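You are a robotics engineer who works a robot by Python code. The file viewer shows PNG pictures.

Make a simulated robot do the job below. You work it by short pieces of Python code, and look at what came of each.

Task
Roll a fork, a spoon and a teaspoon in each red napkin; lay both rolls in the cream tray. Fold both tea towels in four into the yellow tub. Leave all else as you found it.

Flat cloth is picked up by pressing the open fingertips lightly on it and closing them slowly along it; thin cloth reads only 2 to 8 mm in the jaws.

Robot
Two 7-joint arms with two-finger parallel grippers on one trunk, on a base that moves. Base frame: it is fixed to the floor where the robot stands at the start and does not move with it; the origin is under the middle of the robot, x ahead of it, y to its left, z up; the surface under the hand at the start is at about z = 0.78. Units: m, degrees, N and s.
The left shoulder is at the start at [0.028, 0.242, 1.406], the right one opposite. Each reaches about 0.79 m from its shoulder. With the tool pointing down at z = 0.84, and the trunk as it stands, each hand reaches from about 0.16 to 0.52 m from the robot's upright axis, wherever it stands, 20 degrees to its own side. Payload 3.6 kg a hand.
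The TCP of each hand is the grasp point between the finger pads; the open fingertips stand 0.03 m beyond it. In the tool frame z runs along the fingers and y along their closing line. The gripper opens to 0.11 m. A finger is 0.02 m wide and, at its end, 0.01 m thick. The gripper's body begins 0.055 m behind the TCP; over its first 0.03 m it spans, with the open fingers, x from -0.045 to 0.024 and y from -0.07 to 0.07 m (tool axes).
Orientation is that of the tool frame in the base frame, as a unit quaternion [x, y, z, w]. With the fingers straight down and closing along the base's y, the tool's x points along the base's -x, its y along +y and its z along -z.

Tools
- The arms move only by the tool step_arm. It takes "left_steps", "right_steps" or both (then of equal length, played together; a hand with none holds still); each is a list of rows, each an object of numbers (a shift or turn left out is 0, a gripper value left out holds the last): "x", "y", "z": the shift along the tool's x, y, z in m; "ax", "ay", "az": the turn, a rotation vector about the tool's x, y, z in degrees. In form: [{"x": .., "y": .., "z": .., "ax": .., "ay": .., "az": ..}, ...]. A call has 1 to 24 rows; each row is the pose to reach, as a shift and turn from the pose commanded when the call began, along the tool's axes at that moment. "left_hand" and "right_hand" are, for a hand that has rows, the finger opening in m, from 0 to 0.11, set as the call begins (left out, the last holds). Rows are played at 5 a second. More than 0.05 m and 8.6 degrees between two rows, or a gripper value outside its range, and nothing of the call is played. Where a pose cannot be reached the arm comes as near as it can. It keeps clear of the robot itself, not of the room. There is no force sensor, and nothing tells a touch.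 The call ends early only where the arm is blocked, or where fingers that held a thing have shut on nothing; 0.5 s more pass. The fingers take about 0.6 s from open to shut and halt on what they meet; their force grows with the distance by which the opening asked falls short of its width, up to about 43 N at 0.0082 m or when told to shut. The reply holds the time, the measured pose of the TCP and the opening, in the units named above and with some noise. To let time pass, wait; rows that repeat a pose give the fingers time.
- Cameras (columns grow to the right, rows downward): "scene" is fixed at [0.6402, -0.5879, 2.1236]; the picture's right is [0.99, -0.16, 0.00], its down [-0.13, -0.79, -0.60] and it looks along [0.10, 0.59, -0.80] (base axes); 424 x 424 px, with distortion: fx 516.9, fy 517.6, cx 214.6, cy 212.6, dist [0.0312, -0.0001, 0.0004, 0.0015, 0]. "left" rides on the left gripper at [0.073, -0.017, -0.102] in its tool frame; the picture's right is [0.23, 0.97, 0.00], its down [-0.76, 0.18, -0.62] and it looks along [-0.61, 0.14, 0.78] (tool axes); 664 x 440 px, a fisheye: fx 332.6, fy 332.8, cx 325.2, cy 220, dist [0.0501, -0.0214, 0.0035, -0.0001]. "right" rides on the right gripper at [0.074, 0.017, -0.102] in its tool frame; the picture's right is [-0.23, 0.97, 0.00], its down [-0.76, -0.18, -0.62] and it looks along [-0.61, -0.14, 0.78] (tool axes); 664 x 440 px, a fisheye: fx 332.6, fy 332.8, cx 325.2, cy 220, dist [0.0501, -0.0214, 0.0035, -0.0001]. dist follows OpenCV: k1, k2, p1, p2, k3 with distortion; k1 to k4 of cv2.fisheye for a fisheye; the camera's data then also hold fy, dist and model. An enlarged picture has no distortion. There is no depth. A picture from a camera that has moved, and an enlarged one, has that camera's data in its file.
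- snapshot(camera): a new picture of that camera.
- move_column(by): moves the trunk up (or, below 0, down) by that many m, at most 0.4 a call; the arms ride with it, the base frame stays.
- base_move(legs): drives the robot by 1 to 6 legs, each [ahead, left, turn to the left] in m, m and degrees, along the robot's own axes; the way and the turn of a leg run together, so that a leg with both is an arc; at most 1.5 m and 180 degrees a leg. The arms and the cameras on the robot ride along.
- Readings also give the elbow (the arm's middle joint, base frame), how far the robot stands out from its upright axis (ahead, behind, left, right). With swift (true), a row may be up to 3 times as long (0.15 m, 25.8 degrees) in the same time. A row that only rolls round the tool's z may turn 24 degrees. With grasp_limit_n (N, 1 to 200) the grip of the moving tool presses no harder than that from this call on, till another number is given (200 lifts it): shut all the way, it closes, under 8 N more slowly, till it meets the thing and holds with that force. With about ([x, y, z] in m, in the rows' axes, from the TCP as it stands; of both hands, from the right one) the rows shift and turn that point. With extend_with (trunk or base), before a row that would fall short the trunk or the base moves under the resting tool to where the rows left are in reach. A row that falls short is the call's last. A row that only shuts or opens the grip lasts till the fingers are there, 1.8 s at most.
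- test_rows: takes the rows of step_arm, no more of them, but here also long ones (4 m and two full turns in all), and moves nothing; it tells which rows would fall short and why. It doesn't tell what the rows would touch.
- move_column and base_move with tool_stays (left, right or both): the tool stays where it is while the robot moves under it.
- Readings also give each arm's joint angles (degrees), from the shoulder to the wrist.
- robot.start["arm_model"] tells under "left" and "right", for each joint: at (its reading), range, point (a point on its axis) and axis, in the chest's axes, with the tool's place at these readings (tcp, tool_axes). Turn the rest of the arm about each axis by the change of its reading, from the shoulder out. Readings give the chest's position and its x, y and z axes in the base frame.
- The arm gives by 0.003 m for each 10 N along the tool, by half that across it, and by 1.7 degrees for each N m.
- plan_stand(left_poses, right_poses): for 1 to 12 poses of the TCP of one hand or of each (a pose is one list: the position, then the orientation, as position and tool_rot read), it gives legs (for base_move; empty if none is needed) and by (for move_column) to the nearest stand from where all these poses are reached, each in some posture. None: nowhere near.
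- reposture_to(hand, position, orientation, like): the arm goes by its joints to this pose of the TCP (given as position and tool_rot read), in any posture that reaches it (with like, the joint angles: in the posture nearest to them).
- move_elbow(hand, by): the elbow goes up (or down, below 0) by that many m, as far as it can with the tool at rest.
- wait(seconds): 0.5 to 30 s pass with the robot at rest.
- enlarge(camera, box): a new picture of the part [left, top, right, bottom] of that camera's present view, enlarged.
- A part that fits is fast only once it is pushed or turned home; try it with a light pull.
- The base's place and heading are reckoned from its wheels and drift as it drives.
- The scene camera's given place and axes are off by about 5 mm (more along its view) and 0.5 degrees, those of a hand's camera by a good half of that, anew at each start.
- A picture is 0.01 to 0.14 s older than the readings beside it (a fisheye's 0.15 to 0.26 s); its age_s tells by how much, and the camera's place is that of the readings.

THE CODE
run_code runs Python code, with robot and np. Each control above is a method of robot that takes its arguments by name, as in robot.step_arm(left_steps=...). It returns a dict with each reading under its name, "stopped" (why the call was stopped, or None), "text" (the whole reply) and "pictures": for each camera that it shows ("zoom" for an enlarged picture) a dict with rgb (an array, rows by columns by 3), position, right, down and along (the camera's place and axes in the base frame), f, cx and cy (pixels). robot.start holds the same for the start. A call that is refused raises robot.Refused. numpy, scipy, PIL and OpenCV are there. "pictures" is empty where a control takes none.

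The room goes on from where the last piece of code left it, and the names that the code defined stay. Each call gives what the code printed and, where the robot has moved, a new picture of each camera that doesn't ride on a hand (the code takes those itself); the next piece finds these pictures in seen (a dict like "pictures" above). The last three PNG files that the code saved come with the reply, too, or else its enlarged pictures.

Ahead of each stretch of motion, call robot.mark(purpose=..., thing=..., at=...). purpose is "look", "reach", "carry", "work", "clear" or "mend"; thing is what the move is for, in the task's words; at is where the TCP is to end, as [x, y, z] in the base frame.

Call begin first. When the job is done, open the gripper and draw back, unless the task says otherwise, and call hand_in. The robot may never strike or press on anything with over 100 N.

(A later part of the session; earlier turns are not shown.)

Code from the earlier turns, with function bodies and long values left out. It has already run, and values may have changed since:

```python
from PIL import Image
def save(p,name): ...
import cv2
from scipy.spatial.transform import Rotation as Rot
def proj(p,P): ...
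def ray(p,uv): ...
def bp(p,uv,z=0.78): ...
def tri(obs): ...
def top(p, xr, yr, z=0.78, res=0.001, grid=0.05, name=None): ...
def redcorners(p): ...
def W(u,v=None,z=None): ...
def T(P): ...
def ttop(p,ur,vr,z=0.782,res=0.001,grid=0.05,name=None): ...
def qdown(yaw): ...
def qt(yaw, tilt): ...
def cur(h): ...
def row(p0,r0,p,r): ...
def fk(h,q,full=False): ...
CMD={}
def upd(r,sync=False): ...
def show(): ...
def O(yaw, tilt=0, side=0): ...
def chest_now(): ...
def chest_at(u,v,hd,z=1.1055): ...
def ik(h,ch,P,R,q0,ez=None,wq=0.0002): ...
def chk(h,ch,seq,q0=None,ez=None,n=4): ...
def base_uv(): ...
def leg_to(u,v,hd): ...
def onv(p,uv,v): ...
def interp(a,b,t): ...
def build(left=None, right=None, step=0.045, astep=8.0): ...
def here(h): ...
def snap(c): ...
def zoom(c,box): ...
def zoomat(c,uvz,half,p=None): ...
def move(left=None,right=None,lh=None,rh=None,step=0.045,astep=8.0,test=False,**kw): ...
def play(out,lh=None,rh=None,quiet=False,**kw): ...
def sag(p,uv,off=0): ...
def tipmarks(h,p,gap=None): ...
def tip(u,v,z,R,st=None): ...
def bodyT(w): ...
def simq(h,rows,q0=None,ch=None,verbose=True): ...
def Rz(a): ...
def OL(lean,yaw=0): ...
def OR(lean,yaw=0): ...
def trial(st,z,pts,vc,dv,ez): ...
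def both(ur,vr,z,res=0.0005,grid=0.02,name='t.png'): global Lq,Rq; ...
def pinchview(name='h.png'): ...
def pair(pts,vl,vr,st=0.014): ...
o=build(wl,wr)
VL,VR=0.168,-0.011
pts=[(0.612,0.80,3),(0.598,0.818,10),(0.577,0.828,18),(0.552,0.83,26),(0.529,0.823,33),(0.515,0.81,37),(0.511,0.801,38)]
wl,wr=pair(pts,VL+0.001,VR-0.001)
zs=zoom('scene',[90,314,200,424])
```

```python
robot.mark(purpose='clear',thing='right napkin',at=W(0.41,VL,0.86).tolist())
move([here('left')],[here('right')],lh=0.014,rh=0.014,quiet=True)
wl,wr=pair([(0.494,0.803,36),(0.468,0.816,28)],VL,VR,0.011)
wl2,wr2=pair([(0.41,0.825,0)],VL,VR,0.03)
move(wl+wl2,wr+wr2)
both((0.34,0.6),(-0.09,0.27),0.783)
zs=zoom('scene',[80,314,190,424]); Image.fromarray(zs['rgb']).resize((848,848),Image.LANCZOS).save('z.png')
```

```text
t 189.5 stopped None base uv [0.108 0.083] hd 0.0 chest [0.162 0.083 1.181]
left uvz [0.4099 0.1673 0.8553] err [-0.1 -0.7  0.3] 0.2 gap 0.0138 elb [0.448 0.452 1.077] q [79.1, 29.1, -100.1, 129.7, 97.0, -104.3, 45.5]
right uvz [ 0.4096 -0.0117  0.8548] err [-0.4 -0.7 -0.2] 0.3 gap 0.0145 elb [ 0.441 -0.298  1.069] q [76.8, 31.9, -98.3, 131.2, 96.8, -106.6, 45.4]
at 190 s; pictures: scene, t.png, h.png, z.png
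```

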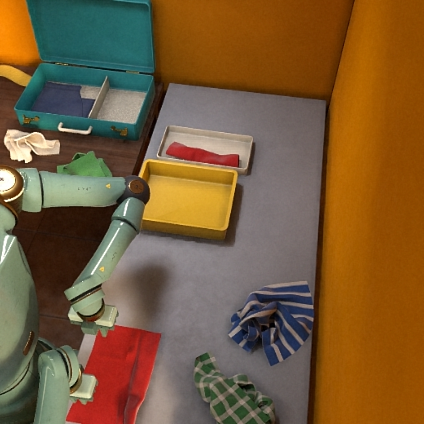

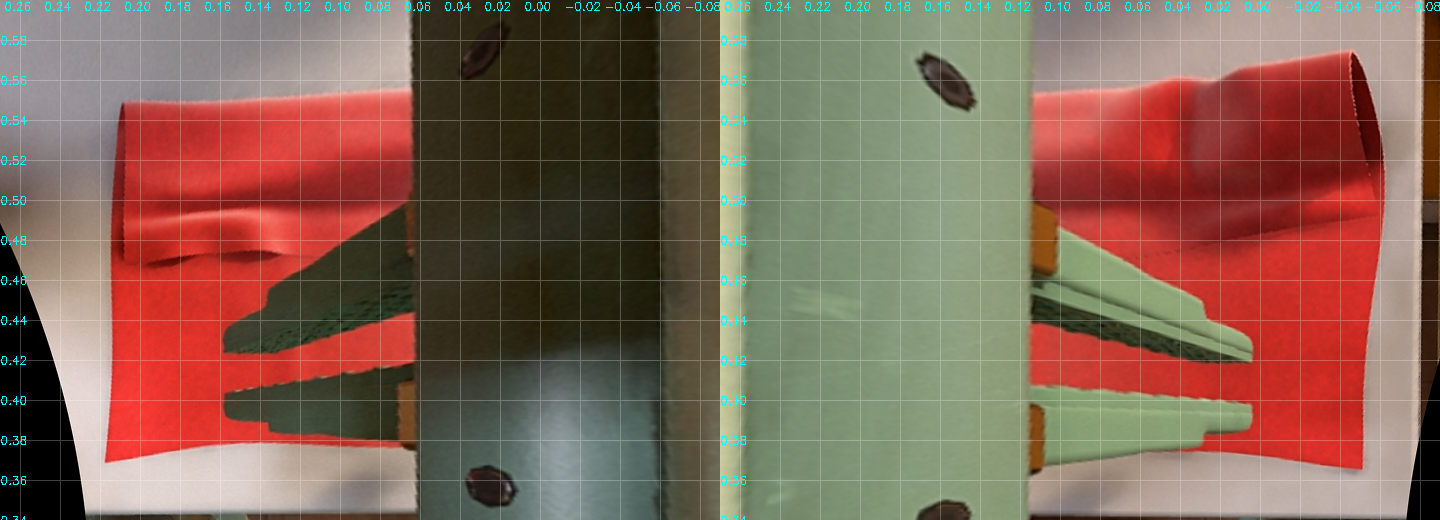

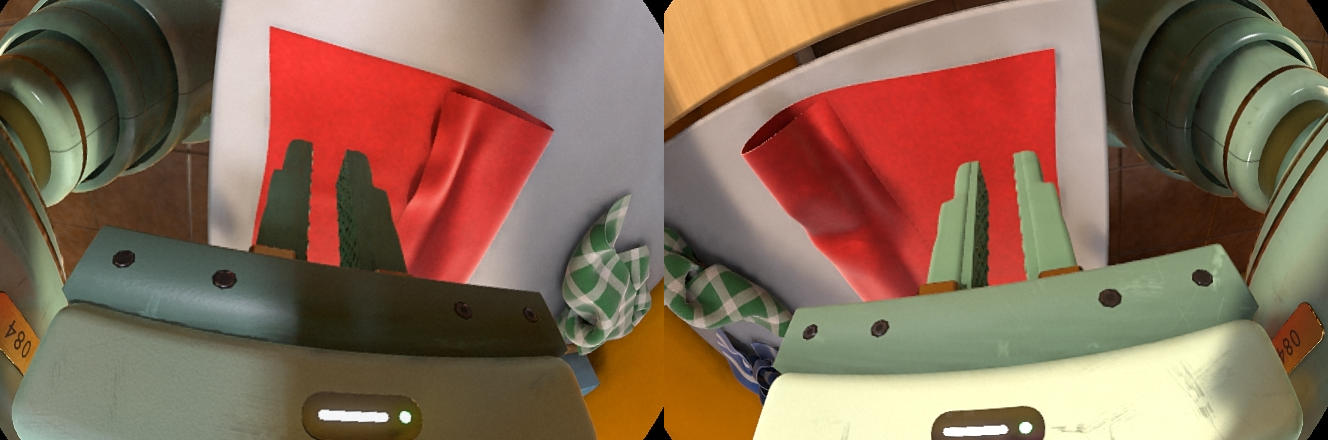

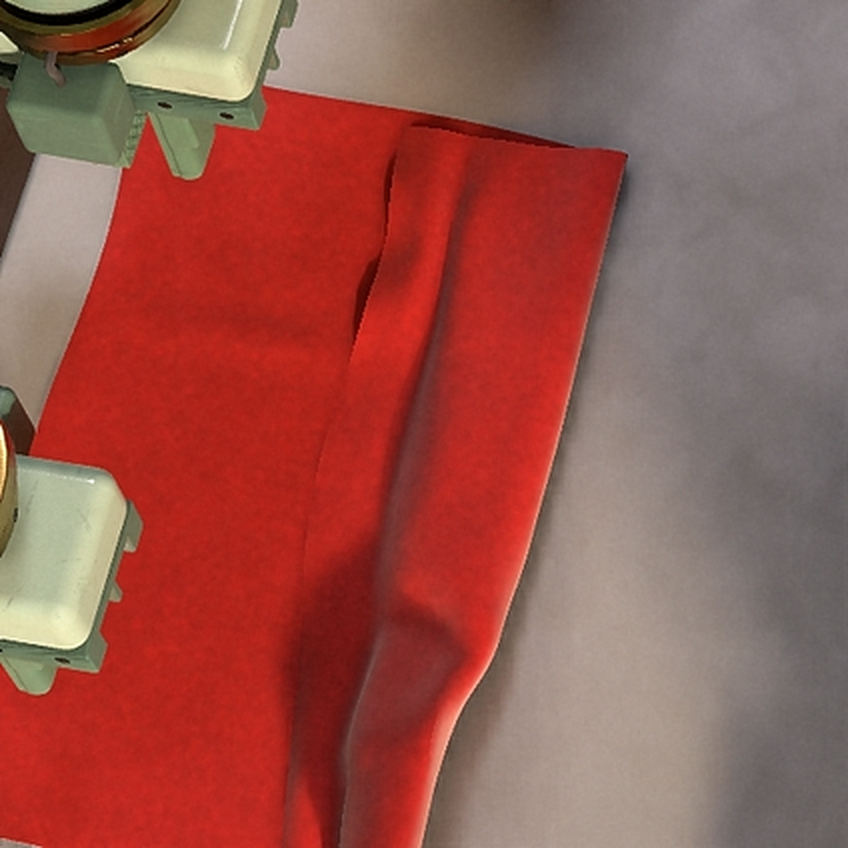

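```python
robot.mark(purpose='reach',thing='right napkin',at=W(0.4,VL,0.81).tolist())
move([tip(0.4005,VL,0.795,OL(0),0.02),tip(0.4005,VL,0.7787,OL(0),0.008)],[tip(0.3975,VR,0.795,OR(0),0.02),tip(0.3975,VR,0.779,OR(0),0.008)],lh=0.03,rh=0.03)
robot.mark(purpose='work',thing='right napkin',at=W(0.4,VL,0.81).tolist())
move([here('left')],[here('right')],lh=0.0,rh=0.0,grasp_limit_n=7.5)
both((0.34,0.6),(-0.09,0.27),0.785); pinchview()
```

```text
t 190.8 stopped None base uv [0.108 0.083] hd 0.0 chest [0.161 0.083 1.181]
left uvz [0.4001 0.167  0.8113] err [-0.4 -1.   2.6] 0.0 gap 0.0298 elb [0.435 0.451 1.046] q [72.5, 28.7, -102.9, 126.3, 87.8, -101.8, 43.4]
right uvz [ 0.3972 -0.012   0.8115] err [-0.3 -1.   2.5] 0.2 gap 0.0303 elb [ 0.426 -0.298  1.039] q [70.1, 31.7, -100.9, 128.2, 87.3, -103.9, 43.1]
t 192.8 stopped None base uv [0.108 0.083] hd 0.0 chest [0.161 0.083 1.181]
left uvz [0.4011 0.1671 0.8109] err [ 0.6 -0.9  2.2] 0.4 gap 0.0058 elb [0.434 0.451 1.045] q [72.5, 29.0, -102.7, 126.4, 87.5, -101.4, 43.1]
right uvz [ 0.397  -0.0113  0.8116] err [-0.5 -0.3  2.6] 0.3 gap 0.0019 elb [ 0.426 -0.298  1.039] q [70.1, 31.8, -100.8, 128.3, 87.3, -103.6, 42.6]
at 193 s; pictures: scene, t.png, h.png
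```

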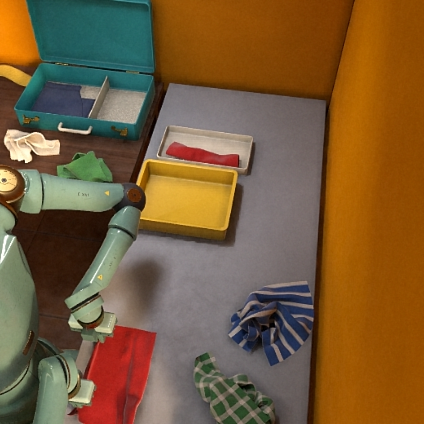

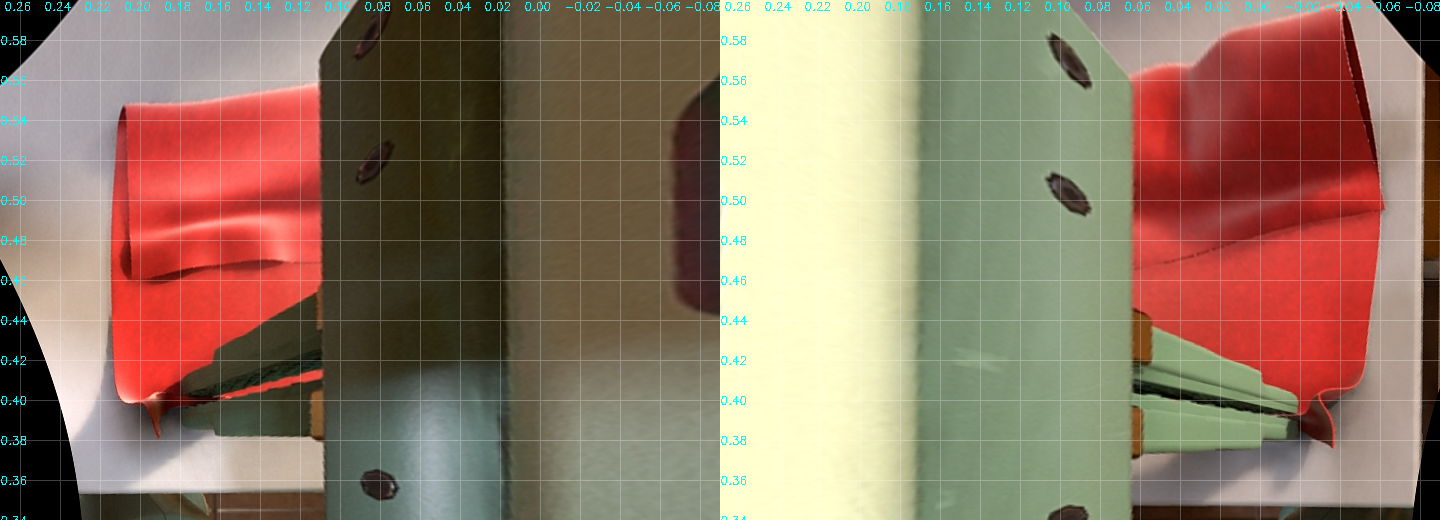

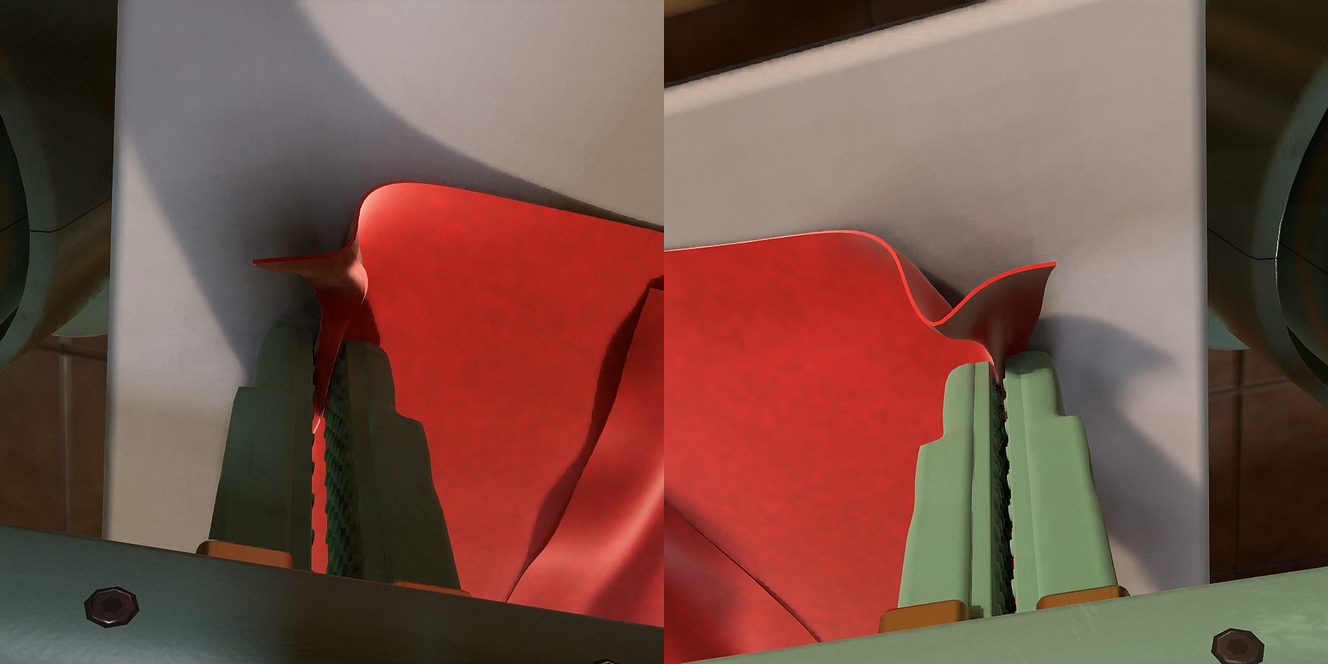

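```python
pl=[(0.407,0.814,-3),(0.431,0.849,-8),(0.472,0.870,-14),(0.516,0.866,-20),(0.551,0.841,-26),(0.569,0.812,-30),(0.576,0.796,-30)]
pr=[(0.403,0.814,-3),(0.427,0.852,-8),(0.468,0.875,-14),(0.512,0.873,-20),(0.546,0.853,-26),(0.565,0.826,-30),(0.573,0.807,-30)]
wl=pair(pl,VL+0.002,VR-0.002,0.018)[0]; wr=pair(pr,VL+0.002,VR-0.002,0.018)[1]
robot.mark(purpose='work',thing='right napkin',at=W(wl[-1][0]).tolist())
move(wl,wr,lh=0.0,rh=0.0,grasp_limit_n=20)
both((0.42,0.64),(-0.09,0.27),0.79); pinchview()
```

```text
t 197.2 stopped None base uv [0.108 0.083] hd 0.0 chest [0.162 0.083 1.181]
left uvz [0.5906 0.1692 0.8218] err [-0.4 -0.8 -0.2] 0.4 gap 0.002 elb [0.474 0.349 1.071] q [78.9, 9.7, -92.1, 54.0, 137.7, -117.3, -6.2]
right uvz [ 0.5876 -0.0139  0.8325] err [-0.4 -0.9 -0.5] 0.4 gap 0.0019 elb [ 0.474 -0.202  1.075] q [79.5, 13.4, -91.1, 59.2, 138.6, -118.6, -3.8]
at 197 s; pictures: scene, t.png, h.png
```

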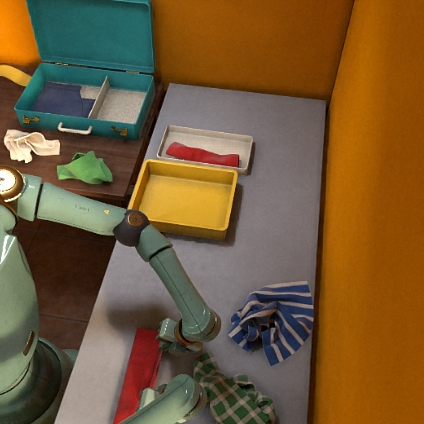

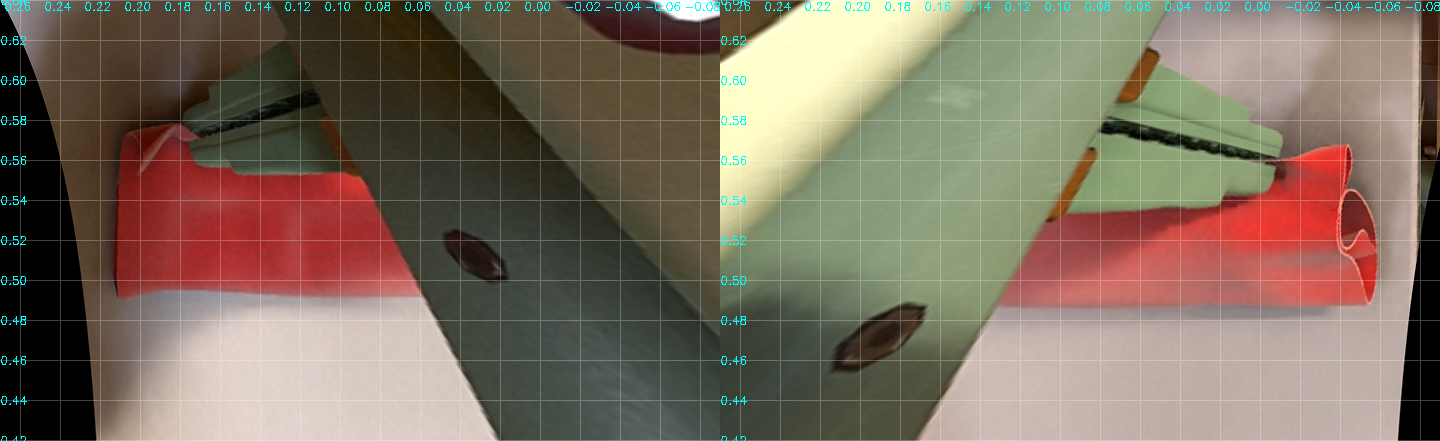

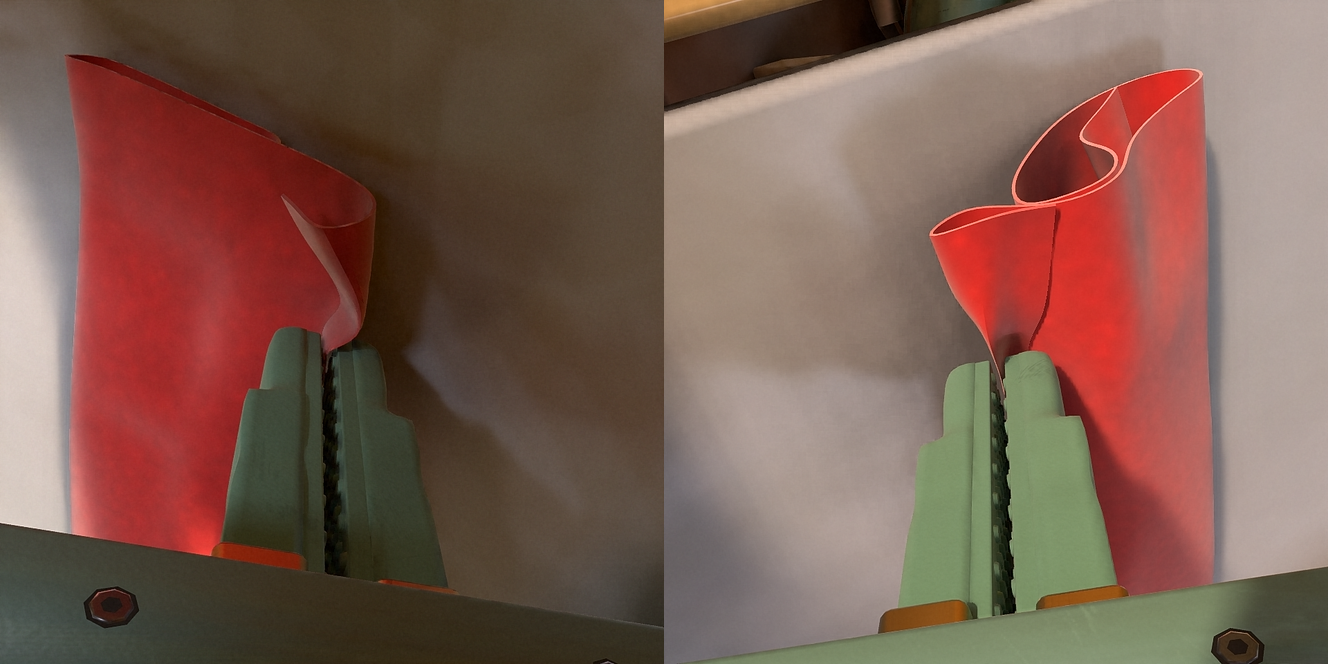

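```python
robot.mark(purpose='clear',thing='right napkin',at=W(0.56,0.12,0.88).tolist())
move([here('left')],[here('right')],lh=0.014,rh=0.014,quiet=True)
wl=[tip(0.592,VL+.002,0.80,OL(-28),0.012),tip(0.611,VL+.002,0.813,OL(-20),0.014),tip(0.575,0.135,0.855,OL(-5),0.03)]
wr=[tip(0.589,VR-0.004,0.804,OR(-28),0.012),tip(0.608,VR-0.006,0.813,OR(-20),0.014),tip(0.55,-0.085,0.89,OR(-3),0.03)]
move(wl,wr)
both((0.42,0.64),(-0.09,0.27),0.79)
zs=zoom('scene',[90,314,200,424]); Image.fromarray(zs['rgb']).resize((848,848),Image.LANCZOS).save('z.png')
```

```text
t 200.9 stopped None base uv [0.108 0.083] hd 0.0 chest [0.162 0.083 1.181]
left uvz [0.577  0.1349 0.8853] err [-0.6 -0.1  0.4] 0.2 gap 0.0139 elb [0.478 0.397 1.113] q [86.8, 18.5, -92.8, 89.8, 115.4, -102.5, 13.6]
right uvz [ 0.551  -0.0855  0.9201] err [-0.6 -0.5  0.1] 0.3 gap 0.0139 elb [ 0.43  -0.344  1.131] q [87.7, 41.9, -89.0, 110.4, 116.5, -106.2, 12.6]
at 201 s; pictures: scene, t.png, h.png, z.png
```

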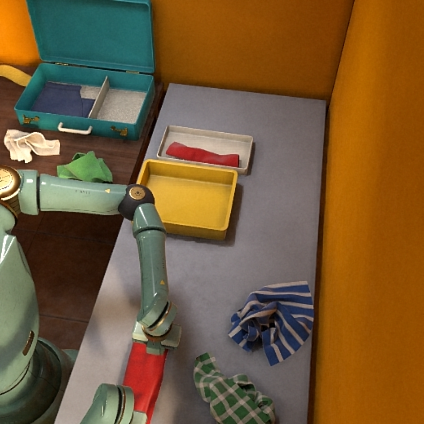

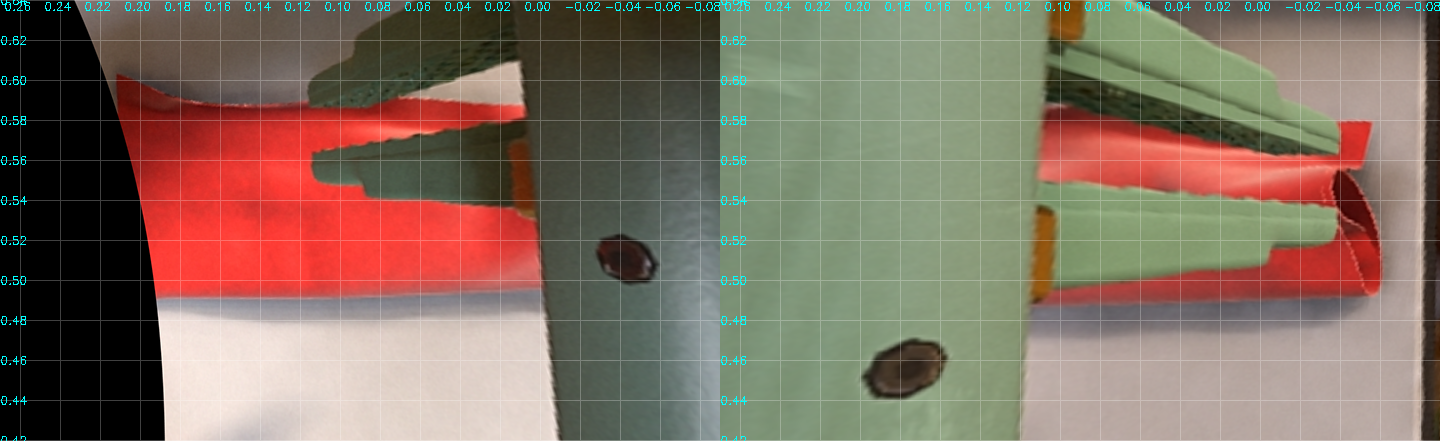

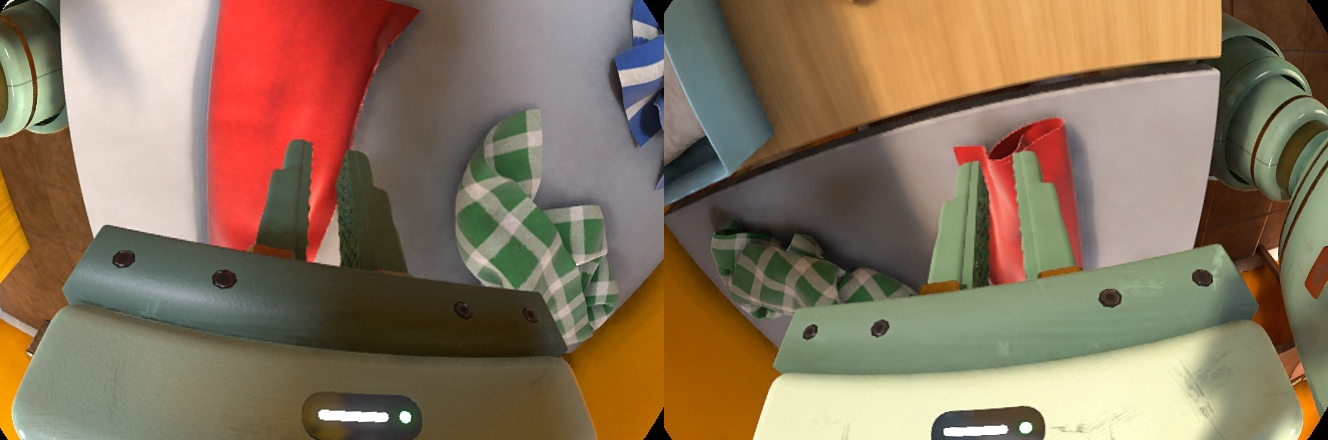

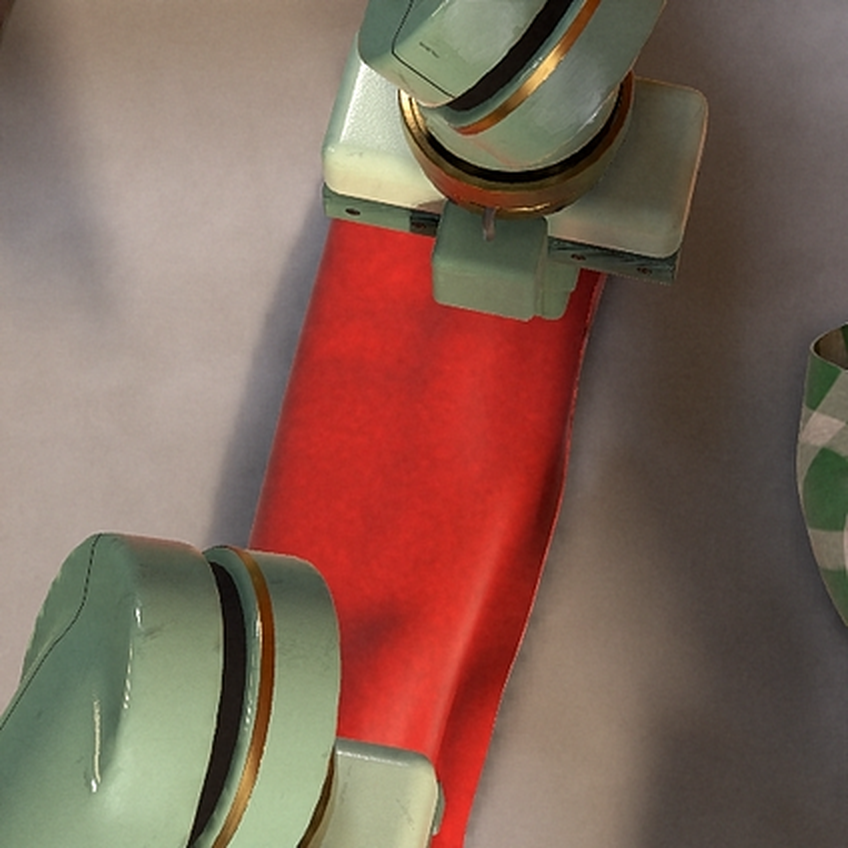

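```python
robot.mark(purpose='reach',thing='right roll',at=W(0.524,0.095,0.8135).tolist())
move([tip(0.535,0.103,0.842,OL(0),0.02),tip(0.524,0.095,0.815,OL(0),0.02),tip(0.524,0.095,0.7835,OL(0),0.011)],lh=0.085,grasp_limit_n=18,quiet=True)
save(snap('left'),'l0.png')
move([here('left')],lh=0.0,grasp_limit_n=18)
save(zoom('left',[190,40,470,320]),'l.png'); save(zoom('right',[260,90,430,260]),'r.png')
```

```text
t 207.2 stopped None base uv [0.108 0.083] hd 0.0 chest [0.162 0.083 1.181]
left uvz [0.5236 0.0942 0.8138] err [-0.4 -0.8  0.3] 0.4 gap 0.0116 elb [0.47  0.371 1.068] q [78.8, 13.6, -98.4, 94.8, 98.1, -94.8, 22.8]
right uvz [ 0.5509 -0.0856  0.9204] err [-0.7 -0.6  0.4] 0.3 gap 0.0139 elb [ 0.43  -0.344  1.131] q [87.8, 41.8, -89.0, 110.3, 116.8, -106.4, 12.6]
at 208 s; pictures: scene, l0.png, l.png, r.png
```

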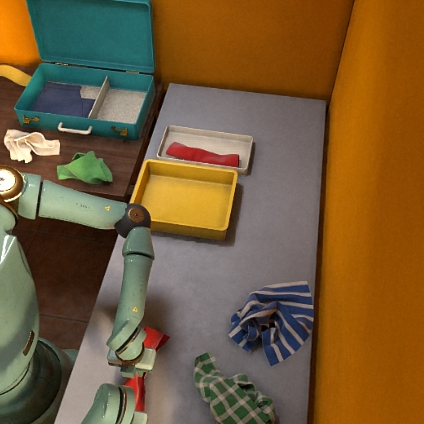

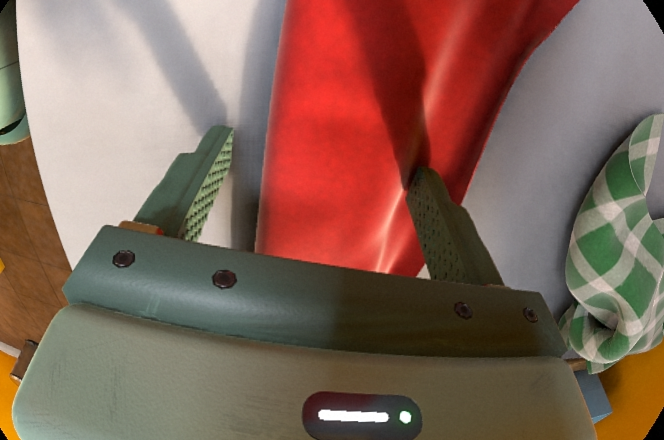

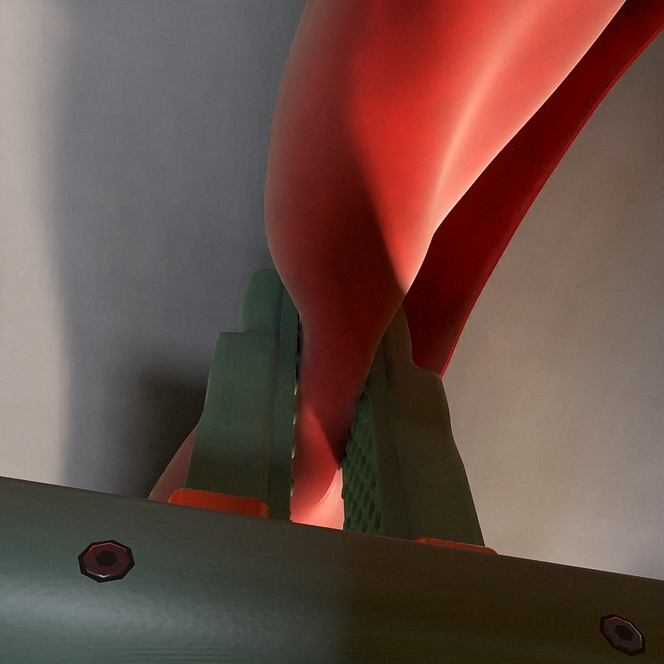

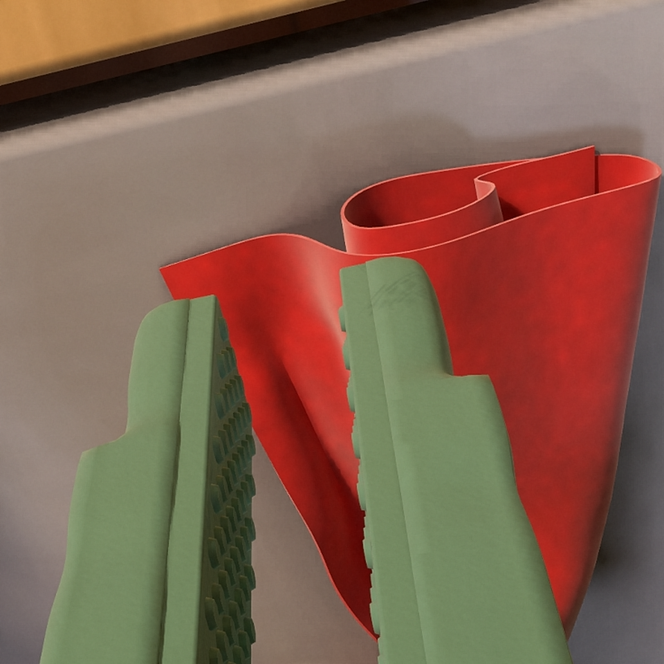

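```python
robot.mark(purpose='carry',thing='right roll',at=W(0.555,0.935,0.82).tolist())
move([tip(0.524,0.095,0.80,OL(0),0.009),tip(0.527,0.11,0.86,OL(0),0.02),tip(0.53,0.15,0.925,OL(0,10),0.025)])
r=upd(robot.base_move(legs=[leg_to(0.15,0.40,0)]),True); show()
wp=[tip(0.57,0.66,0.935,OL(0,50),0.035),tip(0.556,0.83,0.925,OL(-6,84),0.03),tip(0.553,0.895,0.895,OL(-25,90),0.02)]
simq('left',build(wp)['left'])
move(wp)
Lq=zoom('left',[60,0,500,440]); save(Lq,'l.png')
zs=zoom('scene',[150,80,260,190]); Image.fromarray(zs['rgb']).resize((848,848),Image.LANCZOS).save('z.png')
ttop(Lq,(0.34,0.76),(0.74,1.04),0.812,0.0006,0.02,'t.png')
```

```text
t 210.7 stopped None base uv [0.108 0.083] hd 0.0 chest [0.162 0.083 1.18 ]
left uvz [0.5301 0.1493 0.9557] err [ 0.1 -0.7  0.7] 0.2 gap 0.0112 elb [0.475 0.433 1.169] q [97.7, 25.3, -94.5, 110.2, 119.6, -103.3, 37.1]
right uvz [ 0.551  -0.0858  0.9202] err [-0.5 -0.8  0.2] 0.3 gap 0.0139 elb [ 0.43  -0.344  1.131] q [88.0, 41.9, -89.0, 110.4, 117.0, -106.5, 12.7]
t 222.2 stopped None base uv [0.148 0.4  ] hd 0.1 chest [0.205 0.398 1.18 ]
left uvz [0.5728 0.4629 0.9553] err [0. 0. 0.] 0.0 gap 0.0112 elb [0.518 0.747 1.169] q [97.7, 25.3, -94.5, 110.2, 119.6, -103.3, 37.1]
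right uvz [0.5928 0.2277 0.92  ] err [0. 0. 0.] 0.0 gap 0.0139 elb [ 0.471 -0.03   1.131] q [88.0, 41.9, -89.0, 110.4, 117.0, -106.5, 12.7]
left pred q [  95.   86. -101.   84.  145.  -92.   19.] elbow [0.276 0.949 1.168] lowest [0.276 0.949 1.168] err 0.000
t 226.2 stopped None base uv [0.148 0.4  ] hd 0.1 chest [0.204 0.399 1.18 ]
left uvz [0.5532 0.9079 0.9222] err [0.2 0.2 0. ] 0.2 gap 0.0111 elb [0.275 0.949 1.167] q [92.3, 85.8, -98.2, 83.9, 144.2, -92.6, 19.5]
right uvz [0.5925 0.228  0.9202] err [-0.3  0.3  0.2] 0.0 gap 0.0139 elb [ 0.471 -0.03   1.131] q [88.0, 41.9, -89.0, 110.4, 117.0, -106.5, 12.7]
at 227 s; pictures: scene, l.png, z.png, t.png
```

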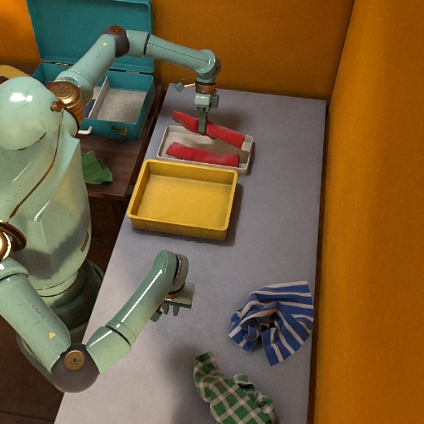

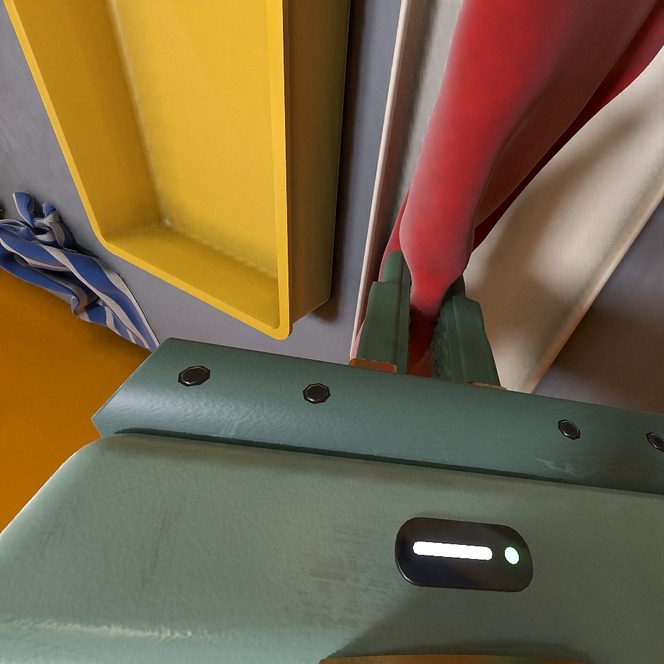

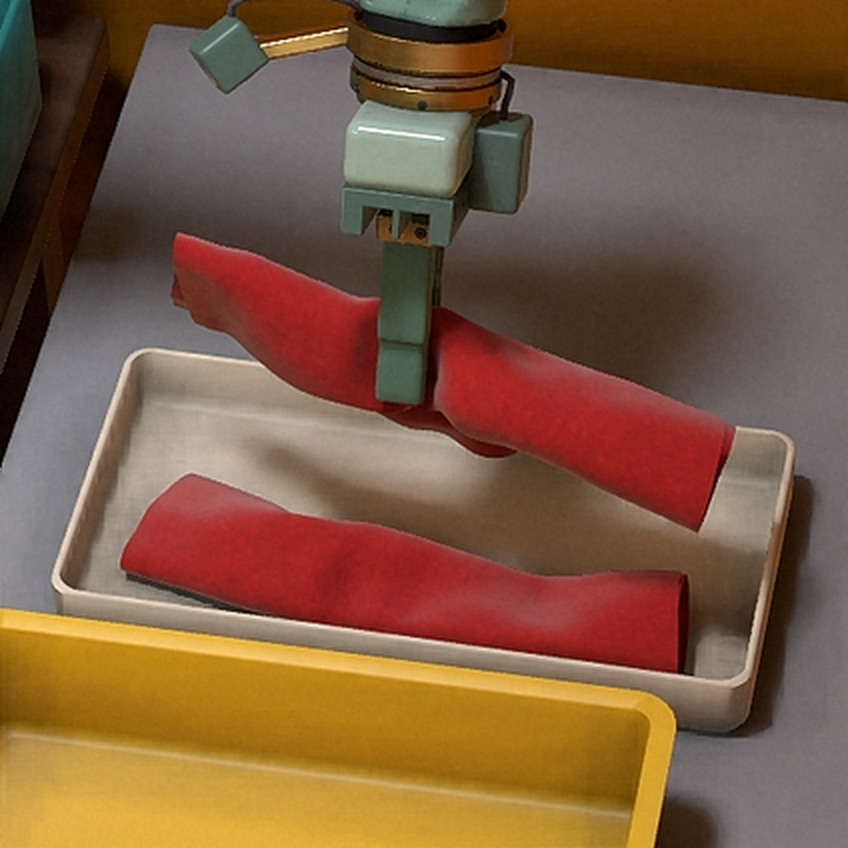

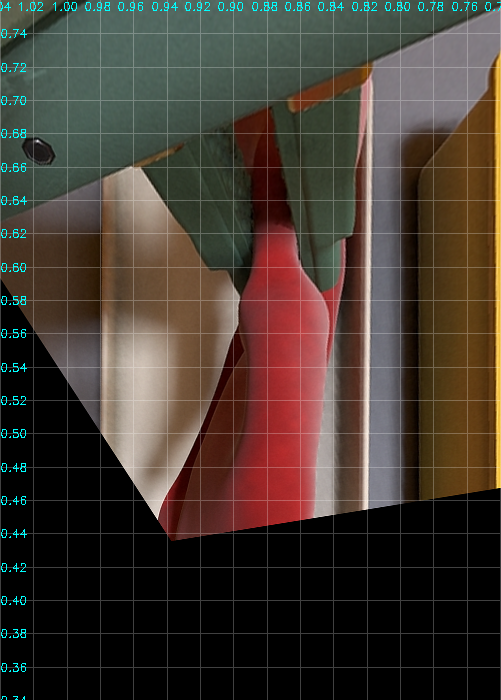

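```python
def OT(ln,a=-9): return OL(ln,90)*Rot.from_euler('y',a,degrees=True)
wp=[tip(0.556,0.896,0.862,OT(-55))]
wp2=[tip(0.556,0.893,0.843,OT(-55),0.012),tip(0.556,0.902,0.828,OT(-52),0.009),tip(0.556,0.914,0.814,OT(-45),0.009),tip(0.556,0.922,0.802,OT(-36),0.008)]
move(wp+wp2,test=True); simq('left',build(wp+wp2)['left'])
move(wp,astep=7)
Lq=zoom('left',[60,0,500,440]); save(Lq,'l.png')
zs=zoom('scene',[150,80,260,190]); Image.fromarray(zs['rgb']).resize((848,848),Image.LANCZOS).save('z.png')
```

```text
12 rows; every row is in reach
left pred q [  18.   67.  -13.   62.  139. -100.    6.] elbow [0.272 0.925 1.054] lowest [0.293 0.915 1.043] err 0.000
t 233.9 stopped None base uv [0.148 0.4  ] hd 0.1 chest [0.204 0.399 1.181]
left uvz [0.5512 0.9202 0.8782] err [-0.2 -0.1 -0.8] 0.1 gap 0.0111 elb [0.289 0.904 1.023] q [21.7, 57.4, 4.7, 54.7, 154.6, -132.0, 26.9]
right uvz [0.5926 0.228  0.9202] err [-0.2  0.3  0.2] 0.0 gap 0.0139 elb [ 0.471 -0.03   1.132] q [88.1, 41.9, -89.3, 110.3, 116.9, -106.1, 12.5]
at 235 s; pictures: scene, l.png, z.png
```

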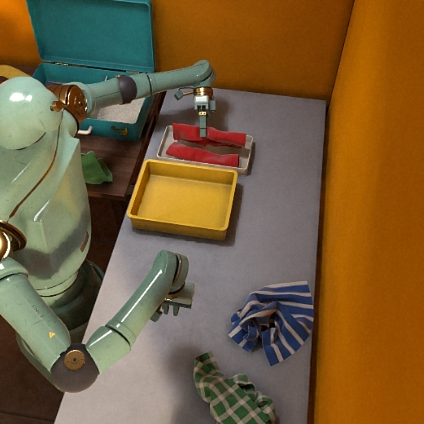

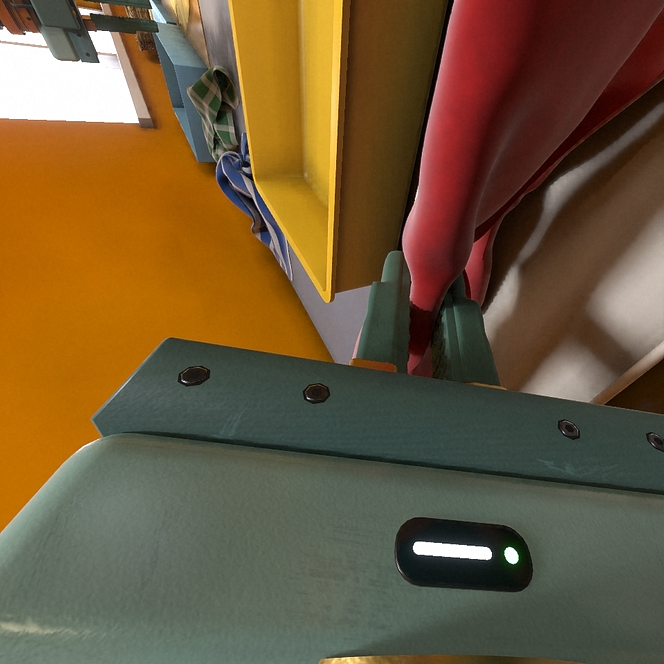

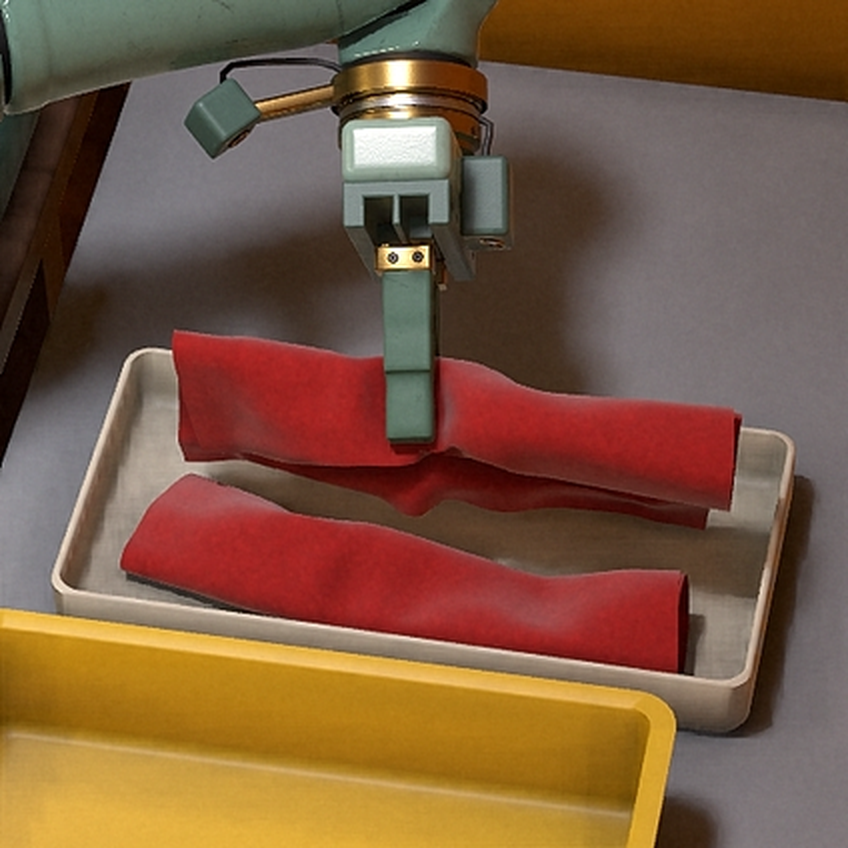

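```python
print(T(bp(zs,np.array([(178,390),(738,460)])/2,0.865)).round(3), T(bp(zs,np.array([(112,400),(785,480)])/2,0.812)).round(3))
U=0.546
wp2=[tip(U,0.894,0.843,OT(-55),0.012),tip(U,0.903,0.828,OT(-52),0.009),tip(U,0.915,0.814,OT(-45),0.009),tip(U,0.923,0.803,OT(-36),0.008)]
move(wp2)
Lq=zoom('left',[60,0,500,440]); save(Lq,'l.png')
zs=zoom('scene',[150,80,260,190]); Image.fromarray(zs['rgb']).resize((848,848),Image.LANCZOS).save('z.png')
```

```text
[[0.441 0.9   0.865]
 [0.693 0.898 0.865]] [[0.397 0.941 0.812]
 [0.712 0.942 0.812]]
t 236.7 stopped None base uv [0.148 0.4  ] hd 0.1 chest [0.204 0.399 1.18 ]
left uvz [0.5416 0.9414 0.8269] err [ 0.3  1.  -0.1] 0.1 gap 0.0109 elb [0.268 0.897 1.003] q [13.9, 54.3, 12.5, 64.0, 127.3, -119.5, 17.4]
right uvz [0.5925 0.228  0.9204] err [-0.3  0.3  0.4] 0.0 gap 0.0139 elb [ 0.471 -0.03   1.131] q [88.3, 41.9, -89.3, 110.4, 117.0, -106.2, 12.6]
at 237 s; pictures: scene, l.png, z.png
```

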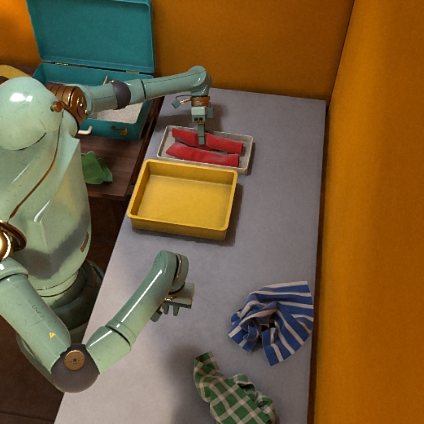

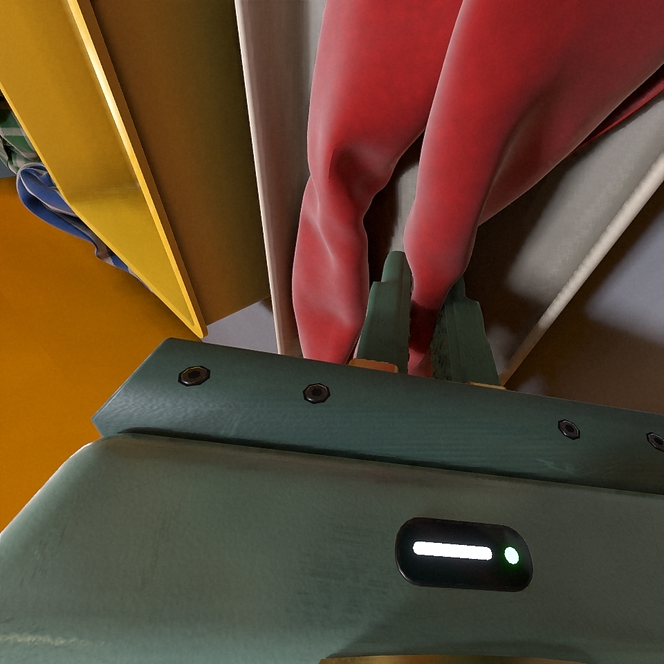

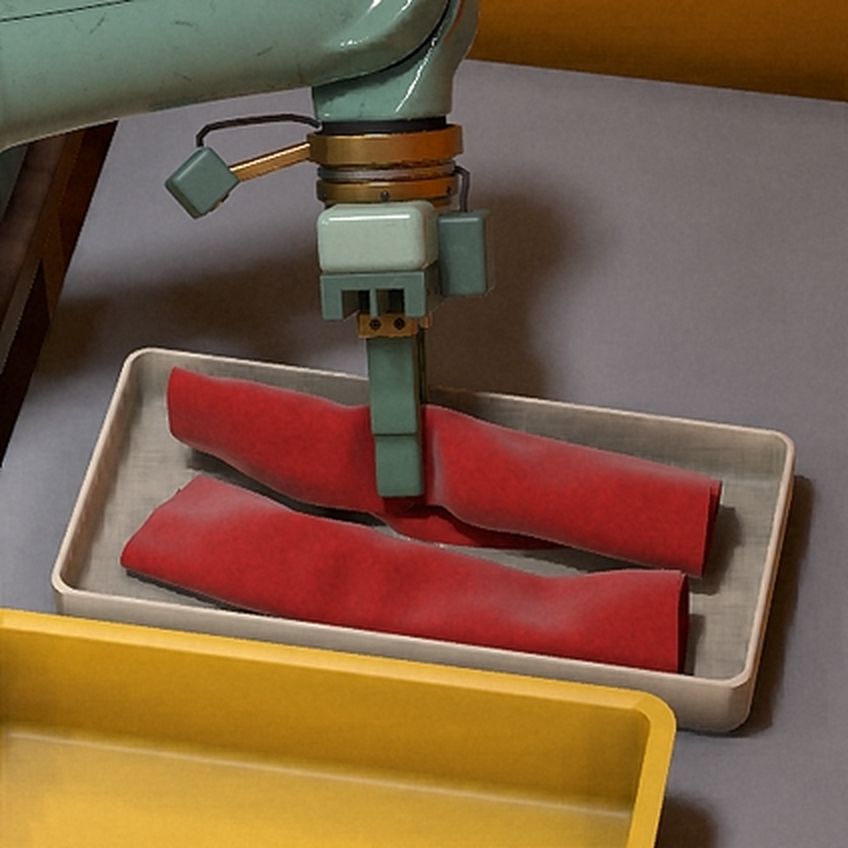

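```python
move([tip(U,0.924,0.798,OT(-31),0.008)],quiet=True)
robot.mark(purpose='clear',thing='right roll',at=W(0.52,0.82,0.97).tolist())
move([tip(U,0.924,0.80,OT(-31))],lh=0.032,quiet=True)
wp=[tip(U,0.935,0.82,OT(-29),0.008),tip(U,0.945,0.85,OT(-22),0.015),tip(0.5,0.87,0.935,OL(0,75),0.035)]
simq('left',build(wp)['left'])
move(wp)
Lq=zoom('left',[150,0,560,200]); save(Lq,'l.png')
zs=zoom('scene',[150,90,260,200]); Image.fromarray(zs['rgb']).resize((848,848),Image.LANCZOS).save('z.png')
ttop(Lq,(0.34,0.76),(0.74,1.04),0.795,0.0006,0.02,'t.png')
```

```text
left pred q [ -12.   76.   27.  118.  124. -125.   50.] elbow [0.225 0.945 1.107] lowest [0.257 0.9   1.005] err 0.000
t 244.6 stopped None base uv [0.148 0.4  ] hd 0.1 chest [0.204 0.399 1.18 ]
left uvz [0.4996 0.8697 0.9644] err [-0.4 -0.3 -0.6] 0.2 gap 0.032 elb [0.223 0.946 1.111] q [-14.8, 76.1, 28.6, 118.2, 123.6, -123.6, 49.4]
right uvz [0.5925 0.228  0.9201] err [-0.3  0.3  0.1] 0.0 gap 0.0139 elb [ 0.471 -0.03   1.131] q [88.3, 41.9, -89.3, 110.4, 117.0, -106.2, 12.6]
at 245 s; pictures: scene, l.png, z.png, t.png
```

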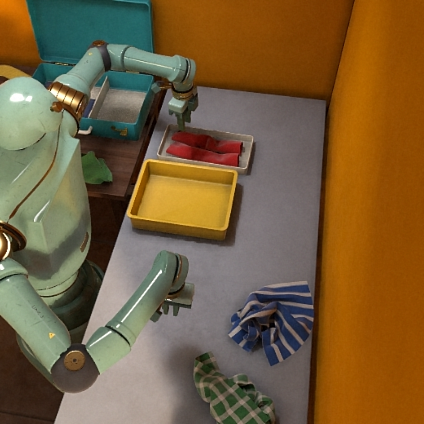

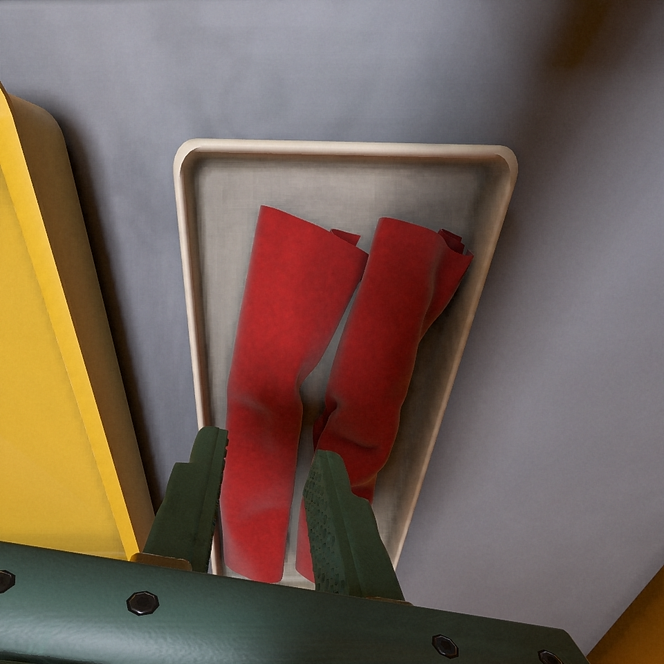

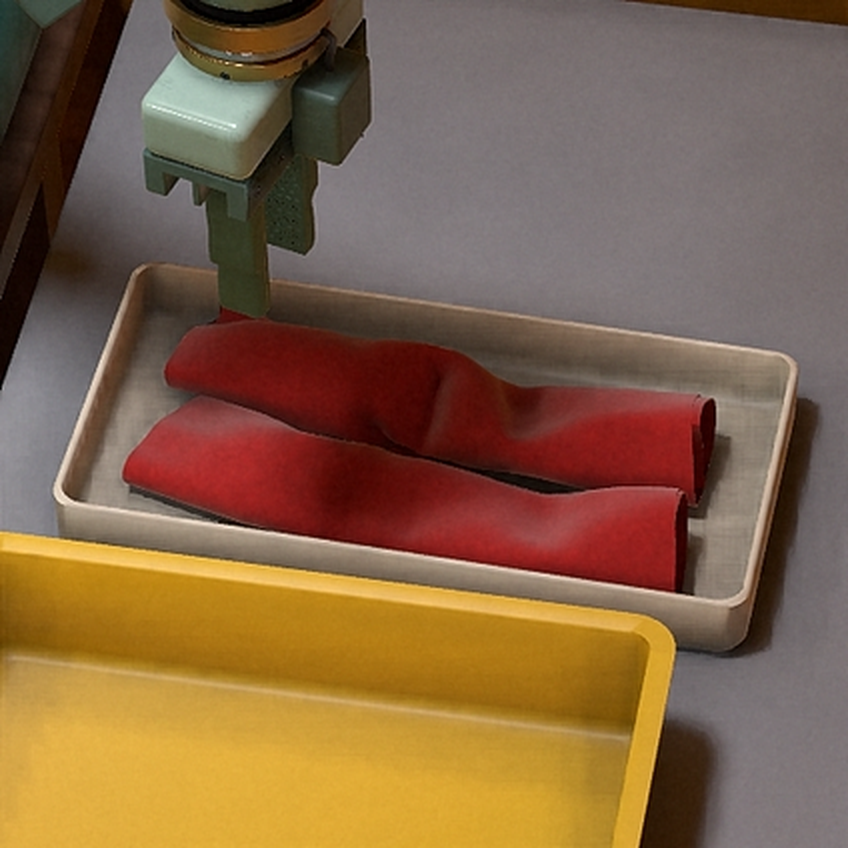

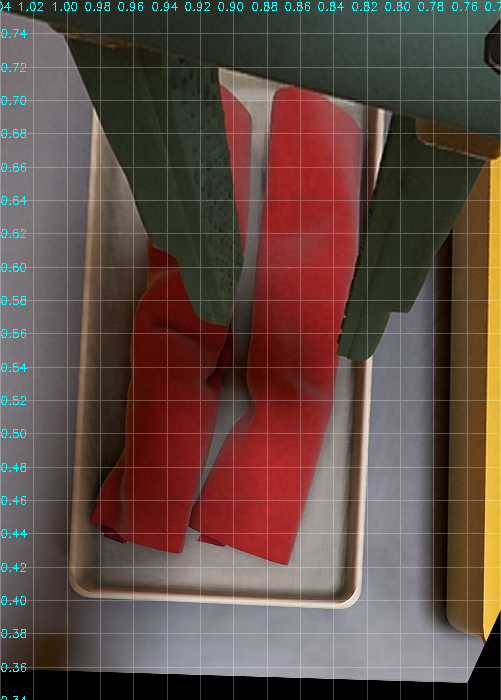

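```python
ZBl=zoom('scene',[222,272,322,372]); ZG=zoom('scene',[186,334,276+0,424])
Image.fromarray(np.hstack([cv2.resize(ZBl['rgb'],(848,848),interpolation=cv2.INTER_LANCZOS4),cv2.resize(ZG['rgb'],(848,848),interpolation=cv2.INTER_LANCZOS4)])).save('z.png')
ttop(ZBl,(0.68,1.0),(0.12,0.48),0.79,0.0004,0.02,'t.png')
Rq=zoom('right',[0,0,260,260]); save(Rq,'r.png')
```

```text
at 245 s; pictures: z.png, t.png, r.png
```

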